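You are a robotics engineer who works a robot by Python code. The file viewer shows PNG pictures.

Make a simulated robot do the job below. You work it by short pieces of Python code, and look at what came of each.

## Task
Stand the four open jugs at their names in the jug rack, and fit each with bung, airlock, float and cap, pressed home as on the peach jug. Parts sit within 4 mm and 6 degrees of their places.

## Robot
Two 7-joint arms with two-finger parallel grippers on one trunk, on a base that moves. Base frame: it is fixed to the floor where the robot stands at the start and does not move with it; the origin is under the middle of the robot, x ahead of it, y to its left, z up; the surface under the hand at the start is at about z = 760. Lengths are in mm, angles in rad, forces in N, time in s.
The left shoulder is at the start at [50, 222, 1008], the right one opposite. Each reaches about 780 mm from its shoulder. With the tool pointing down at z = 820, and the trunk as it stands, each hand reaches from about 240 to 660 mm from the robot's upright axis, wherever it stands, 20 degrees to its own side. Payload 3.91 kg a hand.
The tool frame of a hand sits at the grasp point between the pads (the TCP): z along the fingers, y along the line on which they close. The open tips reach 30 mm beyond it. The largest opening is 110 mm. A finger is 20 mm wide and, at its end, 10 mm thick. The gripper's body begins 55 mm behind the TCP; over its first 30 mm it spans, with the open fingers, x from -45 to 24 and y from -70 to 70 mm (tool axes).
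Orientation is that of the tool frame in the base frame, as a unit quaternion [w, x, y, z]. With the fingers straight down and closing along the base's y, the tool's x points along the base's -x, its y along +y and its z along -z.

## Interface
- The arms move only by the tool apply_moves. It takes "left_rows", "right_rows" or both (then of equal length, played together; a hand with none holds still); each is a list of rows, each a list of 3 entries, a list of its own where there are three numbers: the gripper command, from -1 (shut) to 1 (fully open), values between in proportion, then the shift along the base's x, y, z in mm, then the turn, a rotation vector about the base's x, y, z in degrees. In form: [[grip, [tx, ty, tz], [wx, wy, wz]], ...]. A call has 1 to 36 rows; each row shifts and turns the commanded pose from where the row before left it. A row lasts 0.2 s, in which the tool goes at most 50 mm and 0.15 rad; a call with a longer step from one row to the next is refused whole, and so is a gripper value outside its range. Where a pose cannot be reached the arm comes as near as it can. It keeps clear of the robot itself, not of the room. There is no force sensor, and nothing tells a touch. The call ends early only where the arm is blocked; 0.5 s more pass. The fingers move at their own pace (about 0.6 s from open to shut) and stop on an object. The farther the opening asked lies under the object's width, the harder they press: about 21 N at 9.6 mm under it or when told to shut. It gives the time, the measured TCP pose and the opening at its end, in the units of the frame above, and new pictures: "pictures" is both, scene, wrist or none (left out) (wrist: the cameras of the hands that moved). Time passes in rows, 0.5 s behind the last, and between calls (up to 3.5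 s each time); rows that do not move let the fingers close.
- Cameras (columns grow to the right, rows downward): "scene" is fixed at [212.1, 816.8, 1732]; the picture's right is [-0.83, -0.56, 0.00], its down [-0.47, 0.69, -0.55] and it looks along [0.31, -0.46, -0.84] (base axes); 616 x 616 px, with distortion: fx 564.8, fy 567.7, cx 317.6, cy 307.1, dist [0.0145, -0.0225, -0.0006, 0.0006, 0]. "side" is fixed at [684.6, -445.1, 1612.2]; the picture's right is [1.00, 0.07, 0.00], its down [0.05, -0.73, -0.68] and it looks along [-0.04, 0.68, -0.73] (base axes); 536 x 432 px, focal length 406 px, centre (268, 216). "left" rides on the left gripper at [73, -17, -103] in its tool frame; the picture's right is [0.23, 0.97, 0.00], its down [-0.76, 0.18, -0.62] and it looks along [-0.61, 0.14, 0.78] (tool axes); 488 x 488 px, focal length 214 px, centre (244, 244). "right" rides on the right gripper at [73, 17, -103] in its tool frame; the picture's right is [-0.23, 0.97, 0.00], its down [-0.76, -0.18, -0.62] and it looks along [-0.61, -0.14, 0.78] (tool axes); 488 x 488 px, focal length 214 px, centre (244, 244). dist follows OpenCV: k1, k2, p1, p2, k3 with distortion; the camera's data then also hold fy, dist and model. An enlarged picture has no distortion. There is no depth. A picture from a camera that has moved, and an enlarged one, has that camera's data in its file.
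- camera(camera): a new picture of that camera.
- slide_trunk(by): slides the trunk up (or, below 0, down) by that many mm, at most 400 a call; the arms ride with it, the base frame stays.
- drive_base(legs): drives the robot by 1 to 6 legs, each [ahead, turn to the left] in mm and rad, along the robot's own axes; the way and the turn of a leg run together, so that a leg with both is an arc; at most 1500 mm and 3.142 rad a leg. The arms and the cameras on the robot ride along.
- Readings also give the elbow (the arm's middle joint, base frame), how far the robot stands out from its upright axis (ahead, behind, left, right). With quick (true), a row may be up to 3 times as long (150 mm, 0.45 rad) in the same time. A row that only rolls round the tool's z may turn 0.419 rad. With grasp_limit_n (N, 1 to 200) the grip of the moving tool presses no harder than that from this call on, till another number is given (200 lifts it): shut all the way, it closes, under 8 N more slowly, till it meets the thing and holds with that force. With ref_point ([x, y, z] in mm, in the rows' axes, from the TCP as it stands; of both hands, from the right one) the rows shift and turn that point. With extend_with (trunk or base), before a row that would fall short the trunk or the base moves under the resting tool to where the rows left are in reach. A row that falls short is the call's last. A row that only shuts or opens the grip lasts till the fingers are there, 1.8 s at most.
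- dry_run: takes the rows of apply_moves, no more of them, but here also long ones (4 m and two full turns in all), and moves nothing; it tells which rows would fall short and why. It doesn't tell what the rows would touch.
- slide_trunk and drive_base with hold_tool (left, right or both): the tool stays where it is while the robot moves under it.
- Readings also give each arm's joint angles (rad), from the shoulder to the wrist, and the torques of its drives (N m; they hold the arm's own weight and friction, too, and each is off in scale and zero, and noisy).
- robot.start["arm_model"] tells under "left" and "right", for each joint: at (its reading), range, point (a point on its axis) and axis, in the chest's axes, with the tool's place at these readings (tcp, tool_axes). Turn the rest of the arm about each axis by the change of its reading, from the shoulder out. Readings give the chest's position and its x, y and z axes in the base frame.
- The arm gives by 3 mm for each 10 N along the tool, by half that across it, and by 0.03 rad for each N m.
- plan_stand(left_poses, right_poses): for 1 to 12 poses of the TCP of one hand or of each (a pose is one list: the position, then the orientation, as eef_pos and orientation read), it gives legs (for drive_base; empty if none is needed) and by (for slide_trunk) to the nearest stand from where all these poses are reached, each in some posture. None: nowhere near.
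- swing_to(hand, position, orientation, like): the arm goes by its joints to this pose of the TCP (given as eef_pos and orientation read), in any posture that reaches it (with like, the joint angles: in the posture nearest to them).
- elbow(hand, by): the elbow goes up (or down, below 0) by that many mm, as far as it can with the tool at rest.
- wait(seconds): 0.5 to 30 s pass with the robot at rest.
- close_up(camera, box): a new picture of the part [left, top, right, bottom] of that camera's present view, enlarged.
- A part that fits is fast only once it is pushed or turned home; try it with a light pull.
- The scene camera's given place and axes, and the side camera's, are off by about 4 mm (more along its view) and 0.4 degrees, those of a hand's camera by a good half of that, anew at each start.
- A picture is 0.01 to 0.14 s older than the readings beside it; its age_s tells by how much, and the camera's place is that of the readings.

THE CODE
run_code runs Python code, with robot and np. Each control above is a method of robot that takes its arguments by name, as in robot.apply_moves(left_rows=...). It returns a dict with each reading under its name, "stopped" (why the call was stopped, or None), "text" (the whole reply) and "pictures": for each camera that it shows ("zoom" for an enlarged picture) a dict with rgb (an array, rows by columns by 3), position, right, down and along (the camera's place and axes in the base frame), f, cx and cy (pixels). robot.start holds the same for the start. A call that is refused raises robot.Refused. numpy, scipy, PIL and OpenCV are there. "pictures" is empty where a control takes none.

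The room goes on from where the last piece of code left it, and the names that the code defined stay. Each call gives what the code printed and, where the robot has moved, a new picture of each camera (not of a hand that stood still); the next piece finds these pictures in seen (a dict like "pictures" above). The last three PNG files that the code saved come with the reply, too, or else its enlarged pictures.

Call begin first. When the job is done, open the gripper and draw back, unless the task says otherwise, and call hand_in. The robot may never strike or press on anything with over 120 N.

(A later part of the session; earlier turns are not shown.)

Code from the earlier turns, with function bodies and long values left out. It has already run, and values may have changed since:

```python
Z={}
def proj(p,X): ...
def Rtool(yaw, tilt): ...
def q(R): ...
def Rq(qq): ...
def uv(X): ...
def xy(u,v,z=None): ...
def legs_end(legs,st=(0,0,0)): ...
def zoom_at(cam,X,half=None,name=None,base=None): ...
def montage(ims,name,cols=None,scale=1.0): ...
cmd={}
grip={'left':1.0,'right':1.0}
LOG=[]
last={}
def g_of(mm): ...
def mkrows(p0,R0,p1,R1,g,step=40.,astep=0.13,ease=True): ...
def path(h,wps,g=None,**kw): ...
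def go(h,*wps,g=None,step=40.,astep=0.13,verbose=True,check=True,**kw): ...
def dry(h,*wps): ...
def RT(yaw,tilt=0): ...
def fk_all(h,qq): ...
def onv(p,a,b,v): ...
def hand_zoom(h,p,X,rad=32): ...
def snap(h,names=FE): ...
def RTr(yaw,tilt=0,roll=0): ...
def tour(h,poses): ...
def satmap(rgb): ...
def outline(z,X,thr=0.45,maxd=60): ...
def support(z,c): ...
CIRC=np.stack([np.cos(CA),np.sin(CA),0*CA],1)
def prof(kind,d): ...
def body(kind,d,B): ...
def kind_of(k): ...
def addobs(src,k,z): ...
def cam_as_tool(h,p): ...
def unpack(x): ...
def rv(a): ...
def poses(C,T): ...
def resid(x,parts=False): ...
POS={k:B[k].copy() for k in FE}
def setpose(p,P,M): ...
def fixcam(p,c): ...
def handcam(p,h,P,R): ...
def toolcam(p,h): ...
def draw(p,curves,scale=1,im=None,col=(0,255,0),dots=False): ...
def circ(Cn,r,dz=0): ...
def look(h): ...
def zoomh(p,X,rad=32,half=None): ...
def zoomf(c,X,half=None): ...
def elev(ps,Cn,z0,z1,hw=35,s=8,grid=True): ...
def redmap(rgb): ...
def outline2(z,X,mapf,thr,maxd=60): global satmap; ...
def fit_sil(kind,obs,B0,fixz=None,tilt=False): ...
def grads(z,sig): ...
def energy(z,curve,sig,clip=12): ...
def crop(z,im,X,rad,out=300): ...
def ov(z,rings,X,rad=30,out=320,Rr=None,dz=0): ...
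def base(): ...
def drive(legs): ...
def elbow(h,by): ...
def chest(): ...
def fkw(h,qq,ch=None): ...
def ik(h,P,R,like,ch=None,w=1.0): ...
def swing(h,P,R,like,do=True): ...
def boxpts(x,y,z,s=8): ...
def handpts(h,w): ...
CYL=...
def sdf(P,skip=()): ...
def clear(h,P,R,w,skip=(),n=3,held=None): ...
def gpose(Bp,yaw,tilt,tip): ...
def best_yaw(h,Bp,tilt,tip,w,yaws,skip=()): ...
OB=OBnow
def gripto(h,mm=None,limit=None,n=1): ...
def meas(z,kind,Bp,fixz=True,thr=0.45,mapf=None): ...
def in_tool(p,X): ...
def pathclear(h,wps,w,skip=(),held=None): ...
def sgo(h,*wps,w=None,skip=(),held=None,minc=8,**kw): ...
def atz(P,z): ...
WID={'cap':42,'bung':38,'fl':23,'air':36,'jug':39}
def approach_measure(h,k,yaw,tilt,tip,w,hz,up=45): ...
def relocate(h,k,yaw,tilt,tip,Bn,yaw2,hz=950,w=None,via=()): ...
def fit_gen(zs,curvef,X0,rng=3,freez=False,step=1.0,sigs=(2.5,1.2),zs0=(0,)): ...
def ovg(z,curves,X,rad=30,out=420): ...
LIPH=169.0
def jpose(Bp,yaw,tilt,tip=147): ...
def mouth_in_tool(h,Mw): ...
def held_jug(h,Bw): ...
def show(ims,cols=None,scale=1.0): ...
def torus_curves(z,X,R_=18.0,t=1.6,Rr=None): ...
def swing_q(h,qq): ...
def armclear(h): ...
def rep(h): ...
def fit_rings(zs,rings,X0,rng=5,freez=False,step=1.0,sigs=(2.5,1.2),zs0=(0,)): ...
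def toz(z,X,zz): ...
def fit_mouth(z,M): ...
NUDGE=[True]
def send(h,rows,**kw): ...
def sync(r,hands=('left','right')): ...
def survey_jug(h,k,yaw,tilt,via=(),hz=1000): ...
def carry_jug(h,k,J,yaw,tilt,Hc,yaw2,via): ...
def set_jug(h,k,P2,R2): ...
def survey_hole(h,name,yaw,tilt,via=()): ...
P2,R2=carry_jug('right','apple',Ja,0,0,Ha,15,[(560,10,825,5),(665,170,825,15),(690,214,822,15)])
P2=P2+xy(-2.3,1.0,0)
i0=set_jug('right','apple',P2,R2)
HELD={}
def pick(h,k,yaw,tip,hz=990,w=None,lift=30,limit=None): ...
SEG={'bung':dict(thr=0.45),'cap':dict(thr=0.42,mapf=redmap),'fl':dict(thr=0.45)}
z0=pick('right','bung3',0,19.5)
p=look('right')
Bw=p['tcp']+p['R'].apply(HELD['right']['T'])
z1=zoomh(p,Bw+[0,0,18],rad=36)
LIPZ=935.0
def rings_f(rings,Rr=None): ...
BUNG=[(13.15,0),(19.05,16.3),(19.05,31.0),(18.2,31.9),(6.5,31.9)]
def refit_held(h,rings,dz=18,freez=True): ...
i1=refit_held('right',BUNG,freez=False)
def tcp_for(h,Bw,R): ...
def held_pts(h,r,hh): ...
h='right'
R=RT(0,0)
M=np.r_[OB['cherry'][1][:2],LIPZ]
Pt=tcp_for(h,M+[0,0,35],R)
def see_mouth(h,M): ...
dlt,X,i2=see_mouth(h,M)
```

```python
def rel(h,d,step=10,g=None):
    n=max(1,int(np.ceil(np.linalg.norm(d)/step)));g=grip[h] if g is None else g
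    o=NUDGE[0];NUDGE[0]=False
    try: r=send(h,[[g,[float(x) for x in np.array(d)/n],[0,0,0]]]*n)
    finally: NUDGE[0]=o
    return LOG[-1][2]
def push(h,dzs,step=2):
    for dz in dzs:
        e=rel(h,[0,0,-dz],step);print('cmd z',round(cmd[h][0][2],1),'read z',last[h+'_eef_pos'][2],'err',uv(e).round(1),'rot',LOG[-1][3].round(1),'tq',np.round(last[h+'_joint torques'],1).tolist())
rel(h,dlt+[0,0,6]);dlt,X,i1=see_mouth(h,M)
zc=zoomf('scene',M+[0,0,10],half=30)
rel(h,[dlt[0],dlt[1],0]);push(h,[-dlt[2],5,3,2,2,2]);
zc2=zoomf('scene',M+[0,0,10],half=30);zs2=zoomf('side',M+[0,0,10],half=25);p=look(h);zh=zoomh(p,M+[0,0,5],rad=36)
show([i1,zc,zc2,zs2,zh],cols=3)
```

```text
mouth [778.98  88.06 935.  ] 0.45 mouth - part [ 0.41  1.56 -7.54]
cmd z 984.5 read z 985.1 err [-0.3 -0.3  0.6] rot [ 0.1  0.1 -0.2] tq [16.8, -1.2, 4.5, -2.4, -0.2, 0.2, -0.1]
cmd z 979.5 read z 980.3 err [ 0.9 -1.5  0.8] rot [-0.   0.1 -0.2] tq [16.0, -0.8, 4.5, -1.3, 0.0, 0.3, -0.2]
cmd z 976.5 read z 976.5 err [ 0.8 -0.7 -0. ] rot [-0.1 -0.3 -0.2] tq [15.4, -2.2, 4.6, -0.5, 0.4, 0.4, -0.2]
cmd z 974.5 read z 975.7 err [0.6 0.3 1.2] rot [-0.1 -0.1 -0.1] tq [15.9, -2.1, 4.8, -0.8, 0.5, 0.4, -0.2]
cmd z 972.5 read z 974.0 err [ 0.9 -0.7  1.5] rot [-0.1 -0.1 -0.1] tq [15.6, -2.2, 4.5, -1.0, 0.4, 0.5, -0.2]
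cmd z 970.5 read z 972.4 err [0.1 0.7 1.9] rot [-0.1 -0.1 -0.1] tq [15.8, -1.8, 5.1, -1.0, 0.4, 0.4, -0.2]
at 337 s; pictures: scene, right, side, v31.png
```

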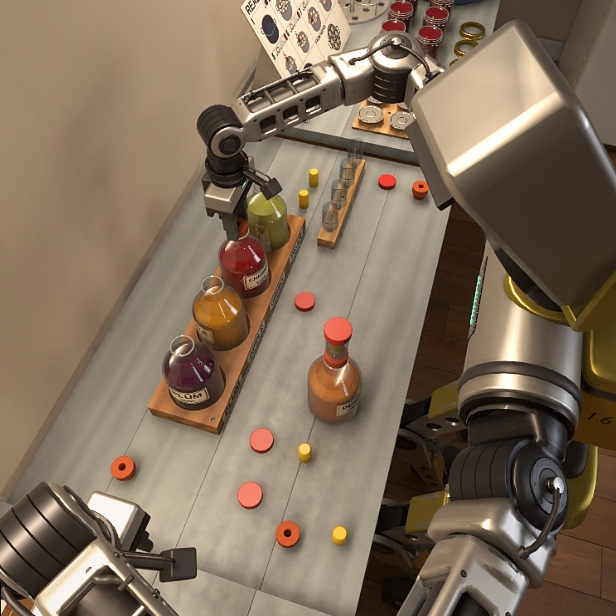

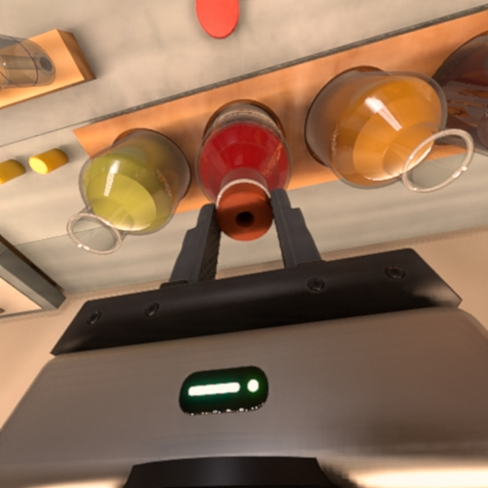

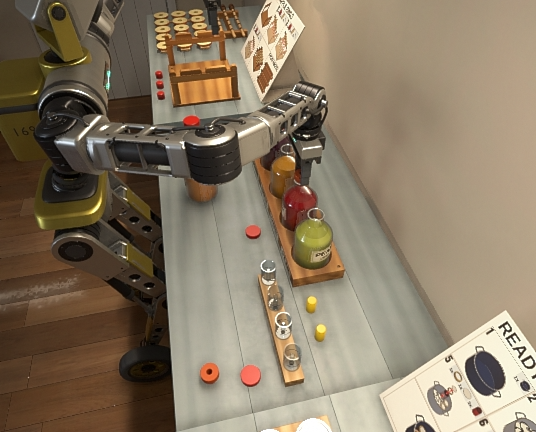

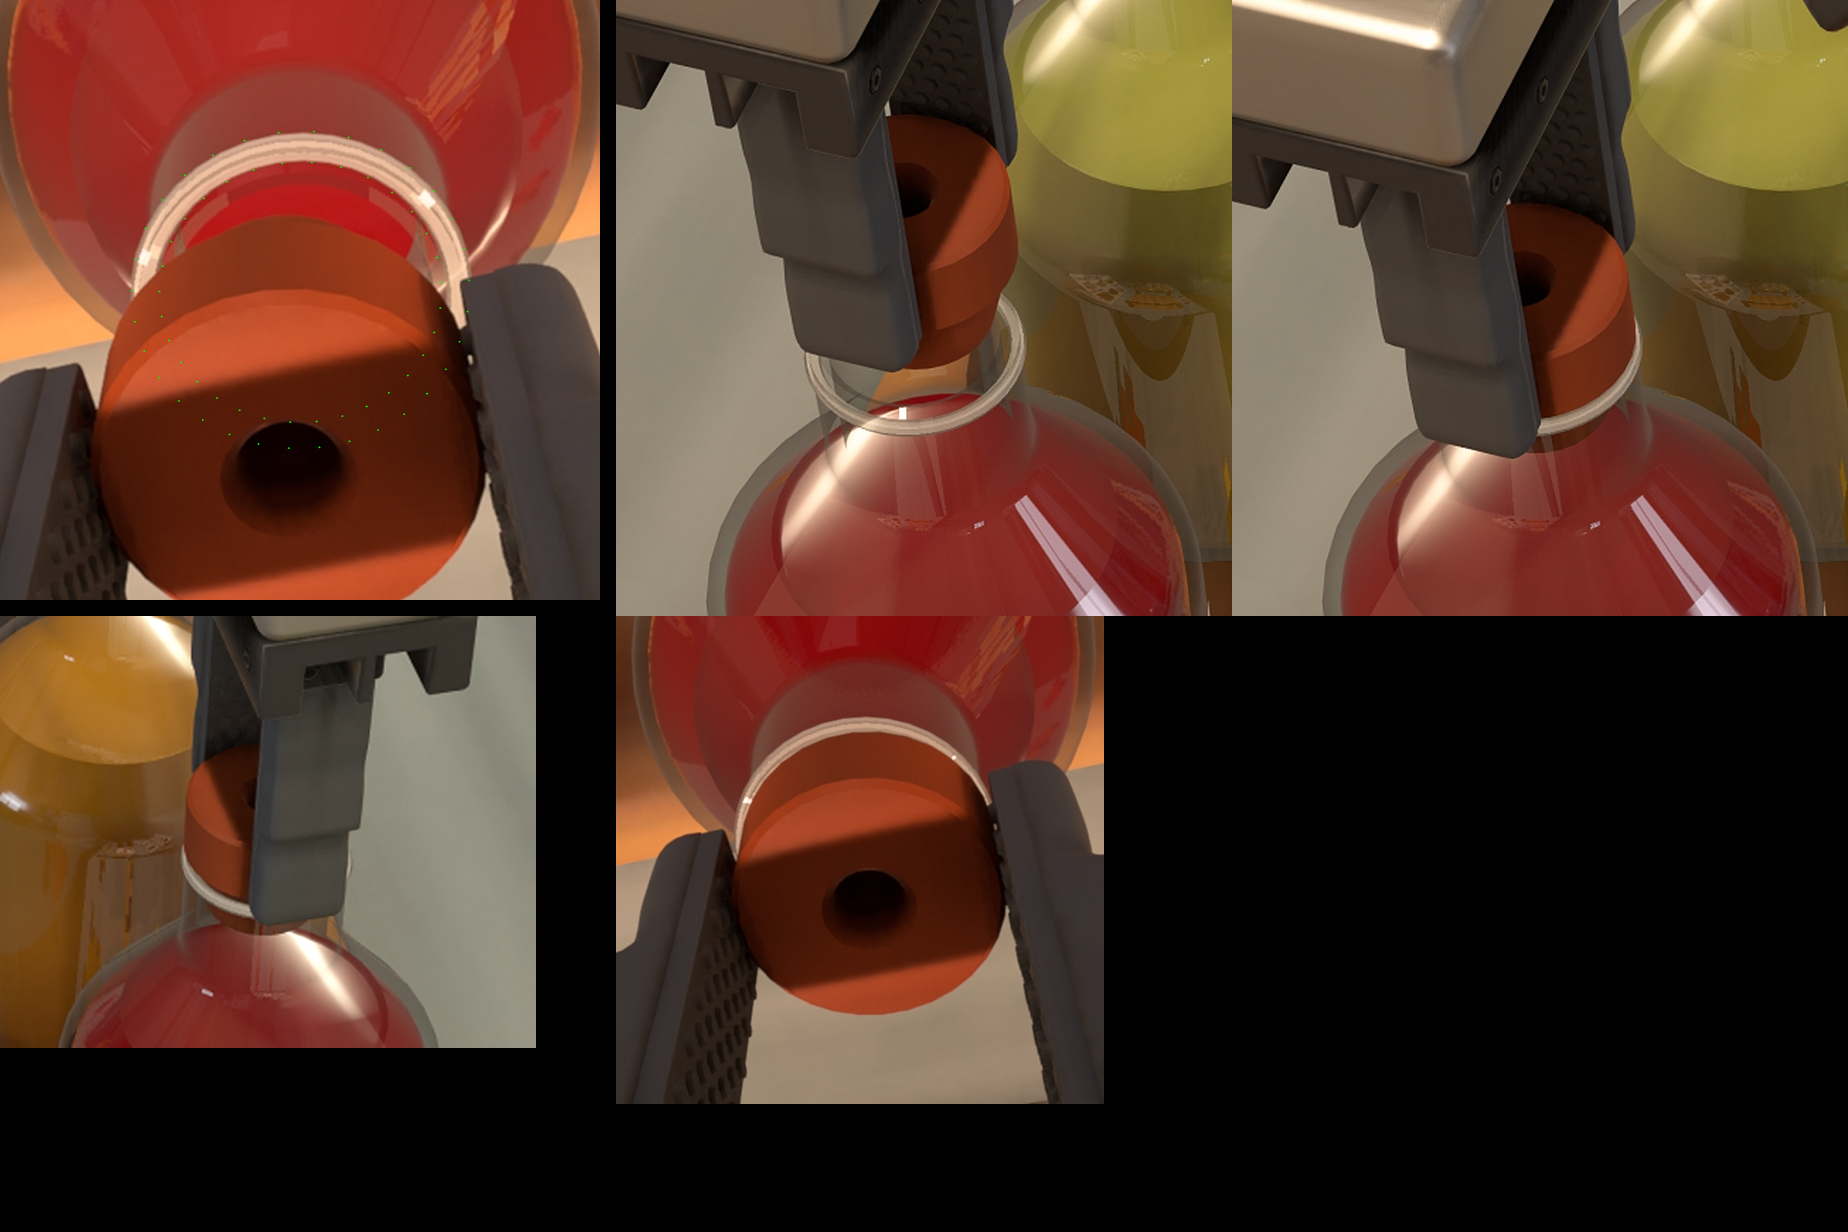

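```python
push(h,[2,2,2,2])
zc2=zoomf('scene',M+[0,0,10],half=30);zs2=zoomf('side',M+[0,0,10],half=25);p=look(h);zh=zoomh(p,M+[0,0,5],rad=36)
show([zc2,zs2,zh],cols=3)
```

```text
cmd z 968.5 read z 972.0 err [-0.2  0.4  3.5] rot [-0.1 -0.4 -0.1] tq [14.5, -1.8, 3.5, -0.3, 0.7, 0.3, -0.1]
cmd z 966.5 read z 971.0 err [ 1.2 -0.7  4.5] rot [-0.1 -0.3 -0.1] tq [12.5, -2.4, 3.4, -0.2, 0.4, 0.8, -0.1]
cmd z 964.5 read z 971.0 err [ 1.3 -0.9  6.5] rot [ 0.1 -0.4 -0.2] tq [11.4, -2.3, 2.8, -0.3, 0.4, 0.9, -0.1]
cmd z 962.5 read z 971.0 err [ 1.2 -0.8  8.5] rot [ 0.2 -0.3 -0.3] tq [8.1, -2.3, 1.1, 0.4, 0.6, 0.7, -0.1]
at 339 s; pictures: scene, side, v32.png
```

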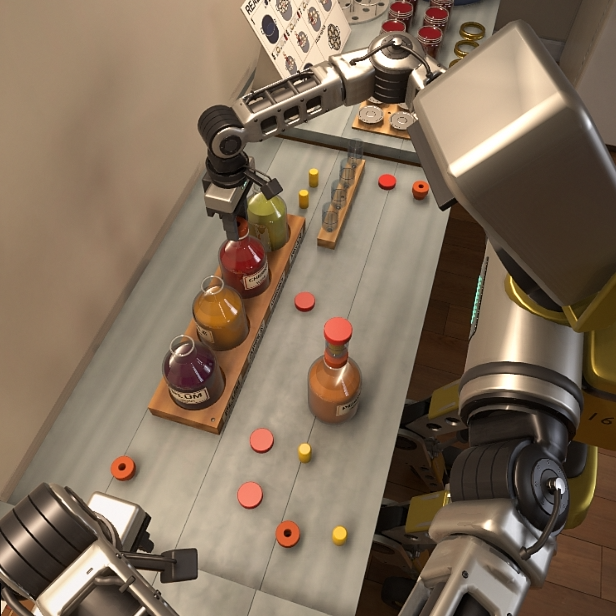

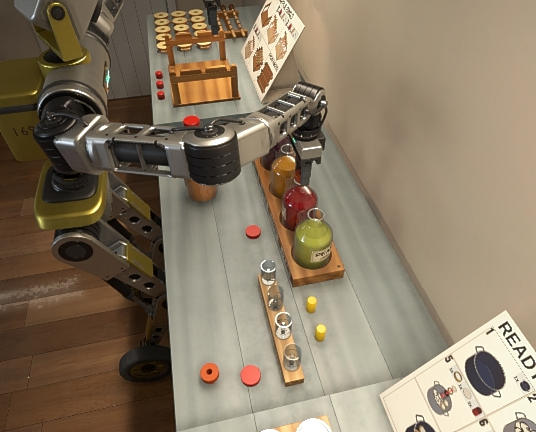

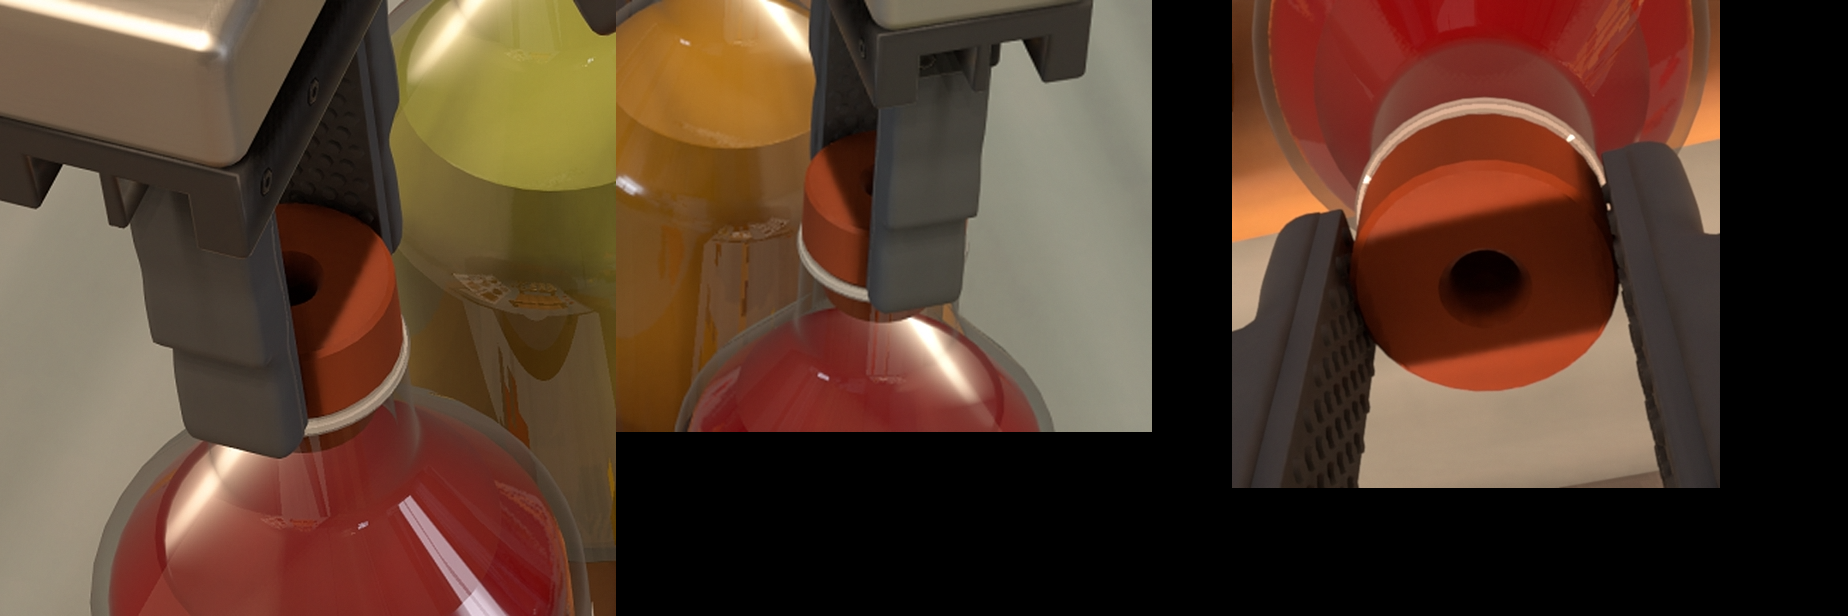

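```python
push(h,[-8.5,-1.5,-1.5,-2,-2])
p=look(h);zh2=zoomh(p,M+[0,0,9],rad=36);zs3=zoomf('side',M+[0,0,10],half=25)
show([zs2,zs3,zh2],cols=3)
```

```text
cmd z 971.0 read z 971.1 err [ 0.8 -0.4  0.1] rot [ 0.1 -0.5 -0.3] tq [17.2, -1.0, 5.2, -0.7, 0.6, -0.1, -0.3]
cmd z 972.5 read z 971.1 err [ 0.8 -0.5 -1.4] rot [ 0.1 -0.4 -0.3] tq [16.4, -1.5, 5.1, -0.8, 0.6, -0.1, -0.2]
cmd z 974.0 read z 972.2 err [-0.   0.4 -1.8] rot [ 0.  -0.2 -0.2] tq [19.5, -1.0, 6.9, -1.7, 0.5, -0.1, -0.2]
cmd z 976.0 read z 972.0 err [ 0.3 -1.1 -4. ] rot [-0.1  0.2 -0.2] tq [21.4, -1.0, 7.6, -2.3, -0.1, 0.2, -0.3]
cmd z 978.0 read z 974.6 err [ 0.3 -0.7 -3.4] rot [-0.   0.2 -0.2] tq [22.1, -0.2, 7.7, -2.0, -0.1, 0.1, -0.2]
at 342 s; pictures: scene, right, side, v33.png
```

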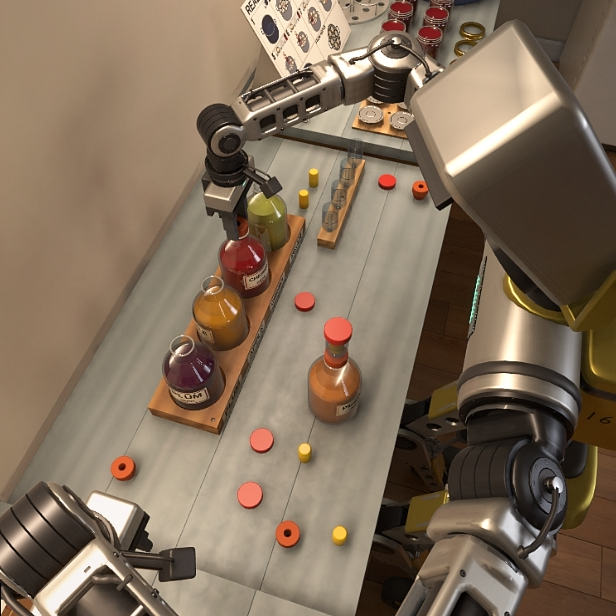

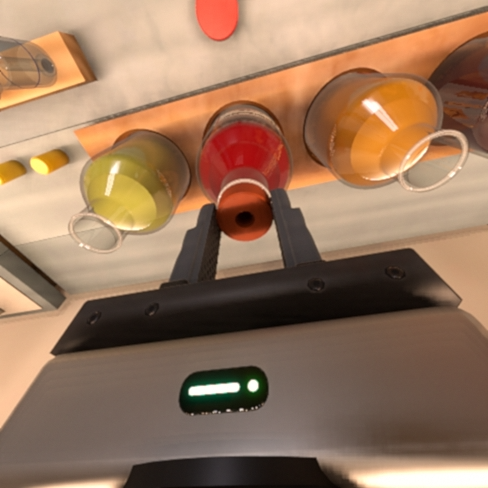

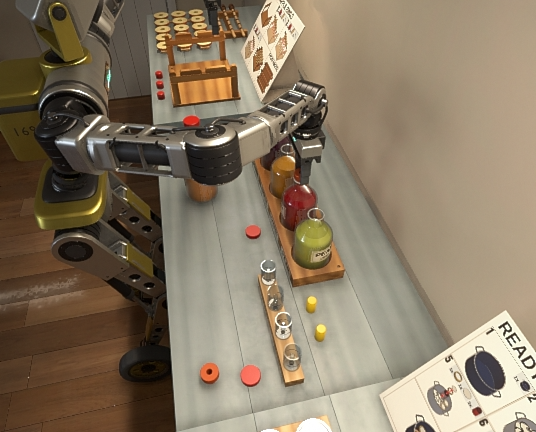

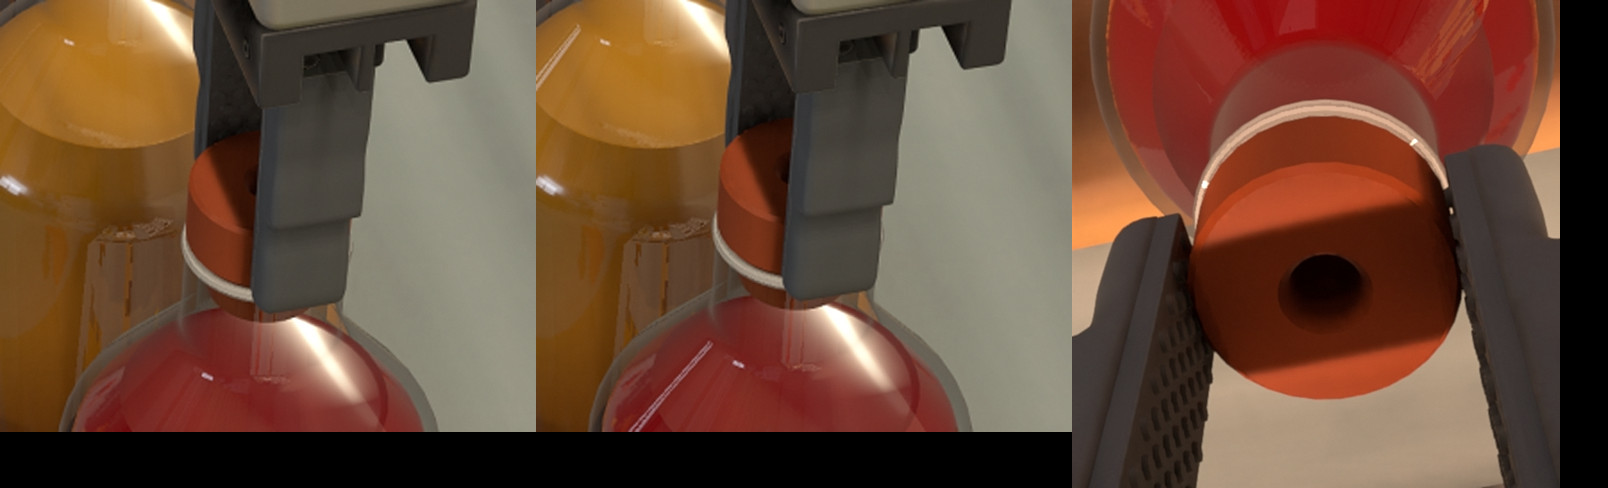

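```python
push(h,[7,4,-4])
def release(h,w,up=40):
    NUDGE[0]=False;gripto(h,w);NUDGE[0]=True;rel(h,[0,0,up],step=15);HELD.pop(h,None)
release(h,58)
CYL['jugb']=CYL['jug']+[(19,0,188)];CYL['juga']=CYL['jugb']+[(18,0,258)]
BTOP=[(19.05,-0.9),(18.2,0),(6.5,0)]
def see_bungtop(h,k):
    p=look(h);B0=np.r_[OB[k][1][:2],953.];z=zoomh(p,B0-[0,0,5],rad=32)
    X,e=fit_gen([z],rings_f(BTOP),B0,rng=3,freez=True,zs0=(-2,0,2));print(k,'bung top',uv(X),round(e,2))
    OB[k][0]='jugb';POS[k+'_bung']=X
    return ov(z,BTOP,X,rad=30,out=500)
i1=see_bungtop(h,'cherry');zs=zoomf('side',M)
X,e=fit_gen([zs,zoomf('scene',M)],rings_f(BTOP),POS['cherry_bung'],rng=3,freez=True,zs0=(-2,0,2));print(uv(X),e)
show([i1,elev([zs],X,900,980,s=6),elev([fixcam(Z['side0_peach'],'side')],xy(536.5,286.2,0),890,970,s=6)])
```

```text
cmd z 971.0 read z 971.4 err [0.4 0.7 0.4] rot [-0.   0.1 -0.2] tq [18.3, -0.9, 5.4, -2.2, -0.5, 0.4, -0.2]
cmd z 967.0 read z 971.4 err [0.4 0.7 4.4] rot [-0.   0.1 -0.2] tq [13.8, -0.3, 2.7, -2.2, -0.9, 0.5, -0.2]
cmd z 971.0 read z 971.4 err [0.6 0.5 0.4] rot [-0.   0.1 -0.2] tq [18.0, 0.3, 5.0, -2.5, -0.6, 0.1, -0.2]
cherry bung top [779.67  89.53 953.37] 0.49
[778.82  91.   953.26] 0.41174937620793867
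at 346 s; pictures: scene, right, side, v34.png
```

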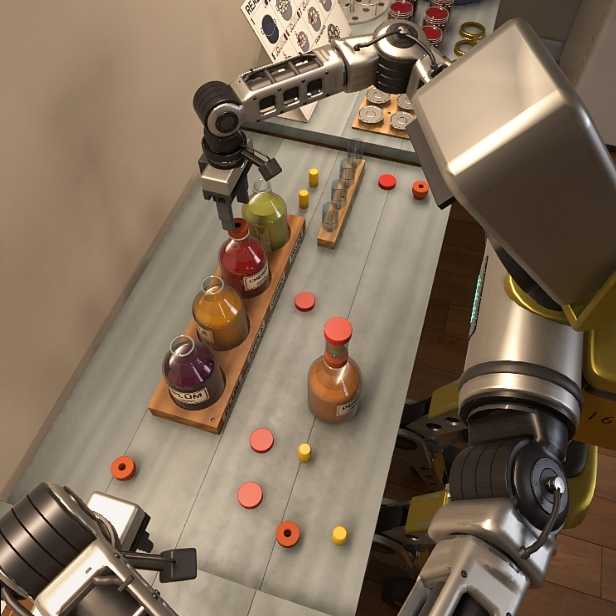

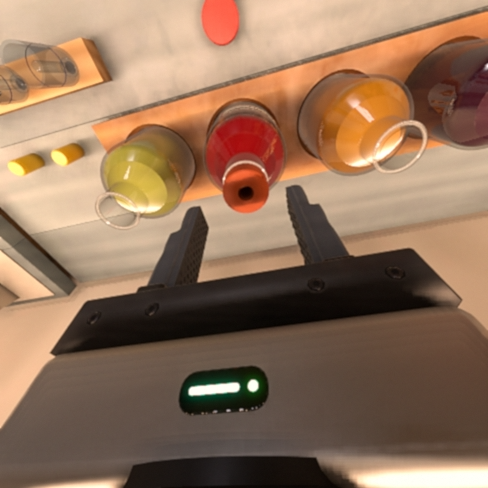

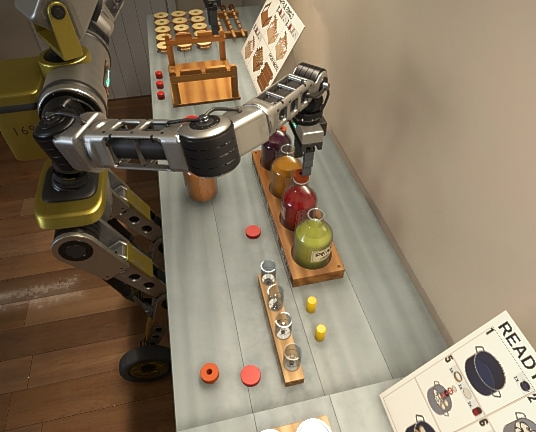

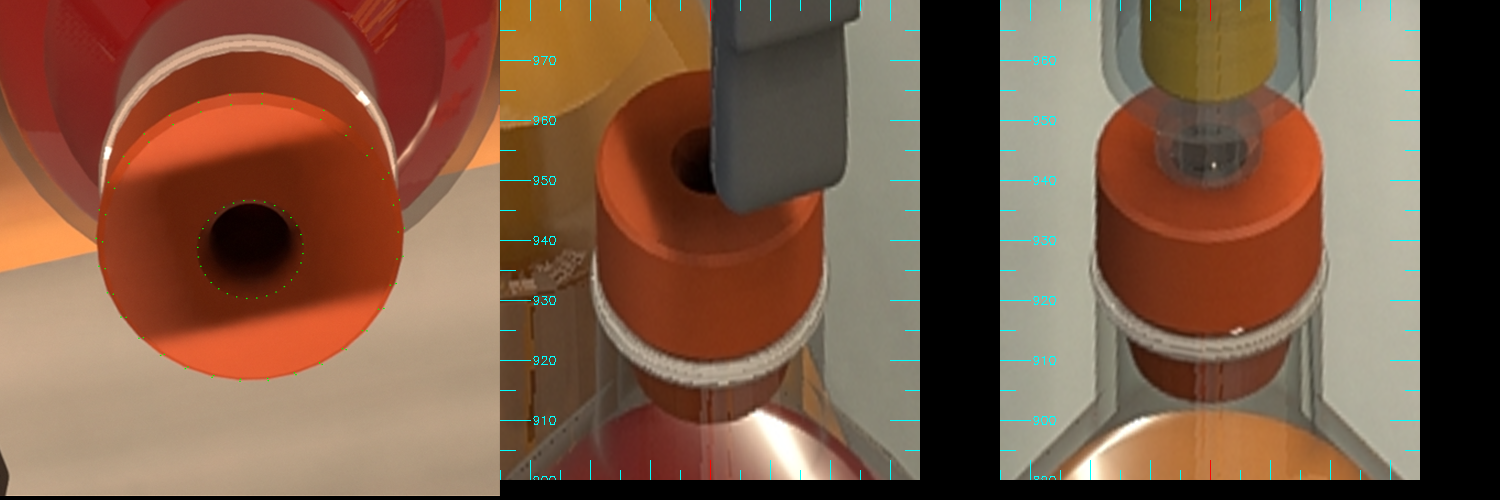

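```python
LIPZ=934.5
def align(h,see,M,heights,tol=0.35):
    """heights: part's reference above M at successive looks"""
    ims=[]
    for hh in heights:
        dlt,X,im=see(h,M);ims.append(im)
        rel(h,dlt+[0,0,hh])
    for i in range(3):
        dlt,X,im=see(h,M)
        if np.hypot(*dlt[:2])<tol: break
        rel(h,[dlt[0],dlt[1],0])
    ims.append(im);return dlt,X,ims
def fit_bung(h,k,jug,yaw_pick,yaw,via=(),hz=1000):
    z0=pick(h,k,yaw_pick,19.5,hz=hz)
    i1=refit_held(h,BUNG,freez=False)
    R=RT(yaw,0);M=np.r_[OB[jug][1][:2],LIPZ];Pt=tcp_for(h,M+[0,0,35],R)
    sgo(h,(atz(cmd[h][0],Pt[2]),cmd[h][1]),*[(xy(u,v,Pt[2]),R) for u,v in via],(Pt,R),held=held_pts(h,19,32))
    dlt,X,ims=align(h,see_mouth,M,[7],tol=0.6)
    assert np.hypot(*dlt[:2])<1.2
    push(h,[-dlt[2]+6,5,3,3,3,2])
    e=LOG[-1][2][2];zb=last[h+'_eef_pos'][2]-HELD[h]['T'][2];print('bung base z',zb)
    assert 3<e<12 and abs(zb-921)<2.5
    push(h,[-e,-3,-3]);zs=zoomf('side',M+[0,0,10],half=25)
    push(h,[6,5,-5])
    release(h,58);i3=see_bungtop(h,jug)
    show([i1,ims[-1],zs,i3],cols=4,scale=0.8)
fit_bung('right','bung4','pear',0,0,via=[(660,-100)],hz=1010)
```

```text
clear [('cherry', 26), ('pear', 50), ('tabR', 63)]
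bung4 free [ 483.3  -277.33  756.84] 0.6 fixed z [ 483.45 -277.37  756.5 ] 0.66 map [ 483.65 -276.69  756.5 ] tcp-cmd [ 0.49  1.28 -0.25]
right cmd [ 483.8 -276.3  846.1] err [0.5 1.9 0.3] open 58.0 elbow [ 218. -226. 1136.] arm ('air4', 175) q [1.67, 1.92, -2.03, 1.8, 1.44, -1.22, -0.1]
clear [('cap4', 52), ('tabR', 54), ('air4', 88)]
before grip, in tool [ 3.82  1.4  44.69] 13.22
opening 36.1
held [ 3.82  0.   44.69] -> [ 2.74  0.73 44.69] 0.28
clear [('pear', 32), ('cap4', 60), ('tabR', 74)]
right cmd [ 780.9  -34.9 1014. ] err [ 2.   1.7 -0.8] open 36.2 elbow [ 520. -149. 1179.] arm ('wall', 173) q [1.65, 0.83, -1.56, 1.32, 1.6, -1.66, 0.49]
mouth [777.12 -34.26 934.5 ] 0.38 mouth - part [ -2.08  -0.79 -34.45]
mouth [777.62 -34.5  934.5 ] 0.31 mouth - part [ 2.16  1.18 -7.52]
mouth [777.46 -33.3  934.5 ] 0.35 mouth - part [ 0.72  0.51 -7.03]
mouth [778.35 -34.31 934.5 ] 0.34 mouth - part [ 0.8   0.44 -7.24]
cmd z 973.3 read z 974.0 err [-1.5  0.4  0.7] rot [-0.2  0.4 -0.1] tq [16.2, -1.6, 4.6, -1.8, -0.5, 0.7, -0.2]
cmd z 968.3 read z 974.0 err [-1.5 -0.2  5.7] rot [-0.4  0.4 -0.2] tq [11.9, -2.2, 3.1, -1.2, -0.5, 1.7, -0.1]
cmd z 965.3 read z 973.9 err [-1.7 -0.1  8.6] rot [-0.4  0.2 -0.2] tq [10.4, -1.4, 1.3, -1.0, -0.4, 1.8, -0.2]
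cmd z 962.3 read z 973.8 err [-1.9 -0.2 11.5] rot [-0.2 -0.1 -0.2] tq [7.7, -1.3, 0.4, -0.8, -0.2, 1.9, -0.2]
cmd z 959.3 read z 973.7 err [-1.1 -0.1 14.4] rot [-0.2 -0.2 -0.3] tq [5.8, -1.3, -0.8, -0.8, -0.4, 2.0, -0.2]
cmd z 957.3 read z 972.3 err [-1.2  0.2 15. ] rot [-0.2 -0.3 -0.3] tq [5.1, -2.7, -0.8, -0.6, -0.4, 1.9, -0.2]
bung base z 927.6065756704764
Traceback (most recent call last):
  File "code73", line 28, in <module>
    fit_bung('right','bung4','pear',0,0,via=[(660,-100)],hz=1010)
    ~~~~~~~~^^^^^^^^^^^^^^^^^^^^^^^^^^^^^^^^^^^^^^^^^^^^^^^^^^^^^
  File "code73", line 23, in fit_bung
    assert 3<e<12 and abs(zb-921)<2.5
           ^^^^^^^^^^^^^^^^^^^^^^^^^^
AssertionError
at 365 s; pictures: scene, right, side, 851_zoom.png, 854_zoom.png, 857_zoom.png
```

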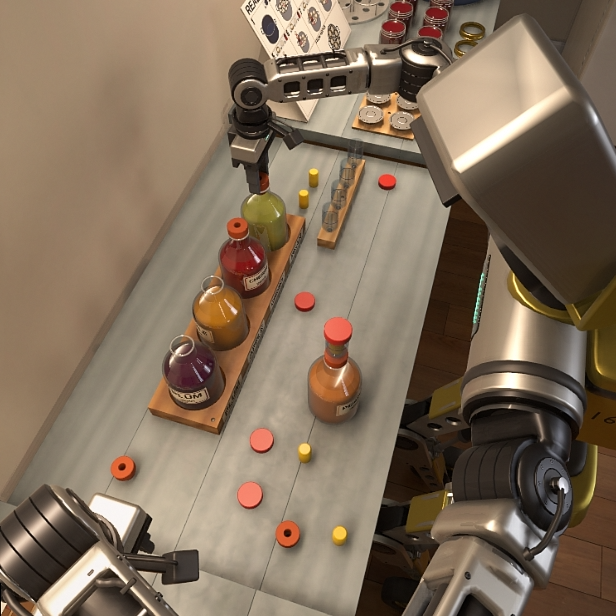

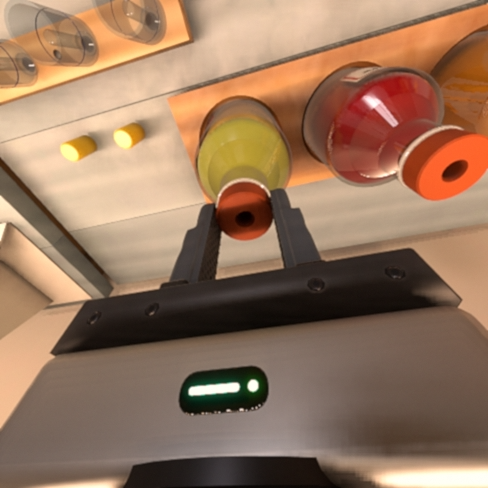

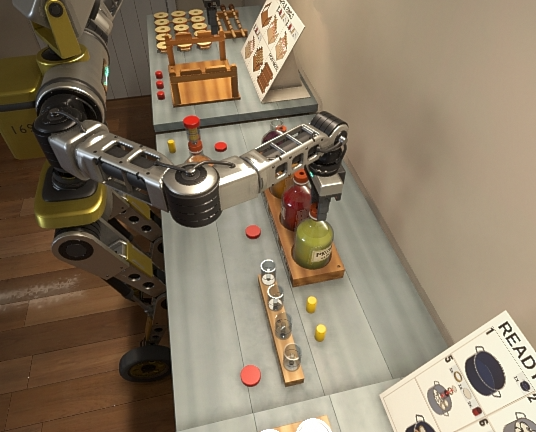

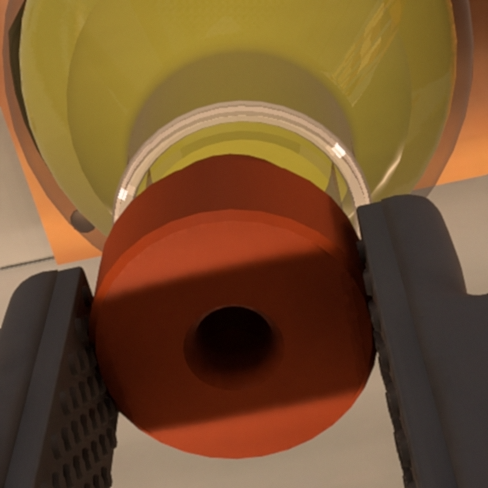

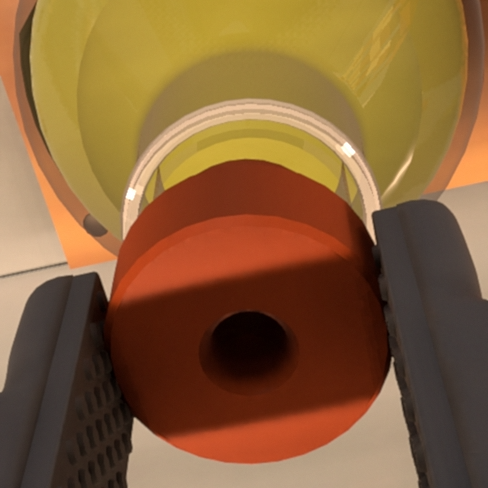

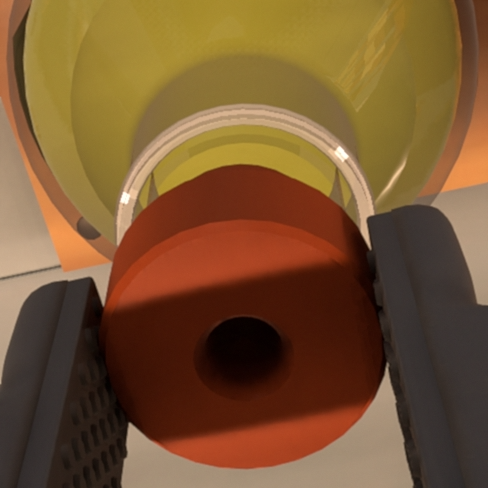

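```python
h='right';M=np.r_[OB['pear'][1][:2],LIPZ]
push(h,[-15])
p=look(h);zh=zoomh(p,M+[0,0,5],rad=36)
HELD[h]['T']=np.array([0,0,50.]);i1=refit_held(h,BUNG,freez=True)
show([zoomf('scene',M+[0,0,10],half=30),zoomf('side',M+[0,0,10],half=25),i1],cols=3)
```

```text
cmd z 972.3 read z 973.1 err [-1.3 -0.5  0.8] rot [-0.1 -0.1 -0.2] tq [16.5, -0.5, 5.8, -1.7, -0.2, 0.2, -0.2]
held [ 0.  0. 50.] -> [-0.45  0.08 51.02] 0.35
at 367 s; pictures: scene, side, v35.png
```

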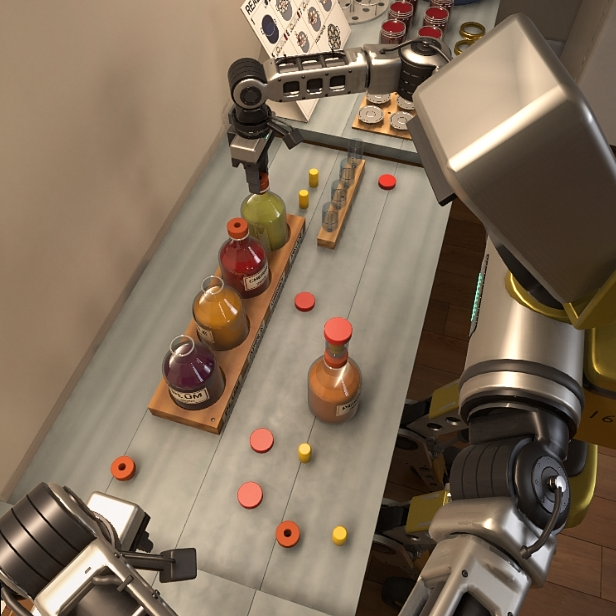

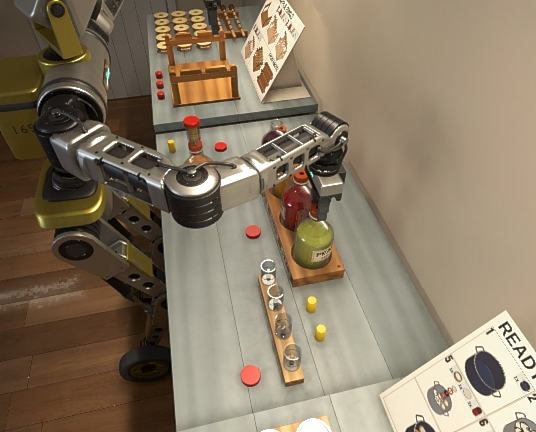

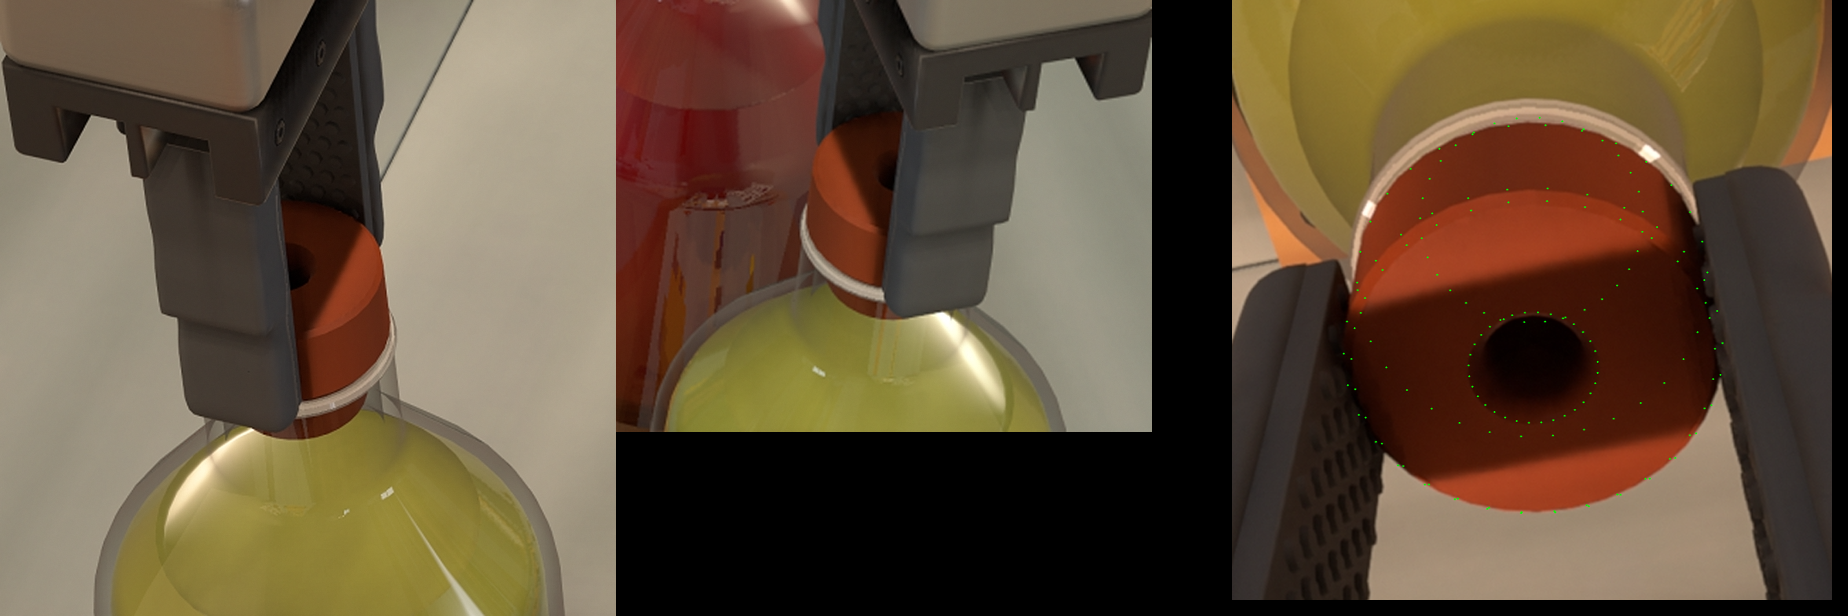

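```python
rel(h,xy(-1.5,0,0))
zs1=zoomf('side',M+[0,0,10],half=25)
push(h,[-3,-3]);zs=zoomf('side',M+[0,0,10],half=25)
push(h,[6,4,-4])
release(h,58);i3=see_bungtop(h,'pear')
zz=[zoomf('side',M),zoomf('scene',M)]
X,e=fit_gen(zz,rings_f(BTOP),POS['pear_bung'],rng=3,freez=True,zs0=(-2,0,2));print(uv(X),e,'hole',uv(POS['pearhole']))
show([zs1,zs,i3],cols=3)
```

```text
cmd z 975.3 read z 972.6 err [-0.4  1.2 -2.7] rot [-0.2 -0.1 -0.2] tq [19.4, -0.9, 6.2, -0.5, 0.1, -0.0, -0.1]
cmd z 978.3 read z 974.1 err [ 0.3  0.5 -4.2] rot [-0.2  0.3 -0.2] tq [22.2, -0.4, 8.5, -0.9, -0.2, 0.1, -0.1]
cmd z 972.3 read z 972.6 err [-1.   1.3  0.3] rot [-0.1  0.  -0.3] tq [18.0, -0.7, 6.0, -1.0, -0.1, 0.4, -0.2]
cmd z 968.3 read z 972.5 err [-1.4  1.4  4.2] rot [-0.2 -0.1 -0.3] tq [13.5, -0.5, 3.6, -1.0, -0.3, 1.0, -0.1]
cmd z 972.3 read z 972.5 err [-1.2  1.4  0.2] rot [-0.2  0.  -0.3] tq [16.0, -0.3, 5.5, -0.9, -0.2, 0.6, -0.1]
pear bung top [778.05 -34.72 952.53] 0.5
[777.24 -33.54 953.34] 0.5193924604331764 hole [777.24 -34.8  792.89]
at 373 s; pictures: scene, right, side, v36.png
```

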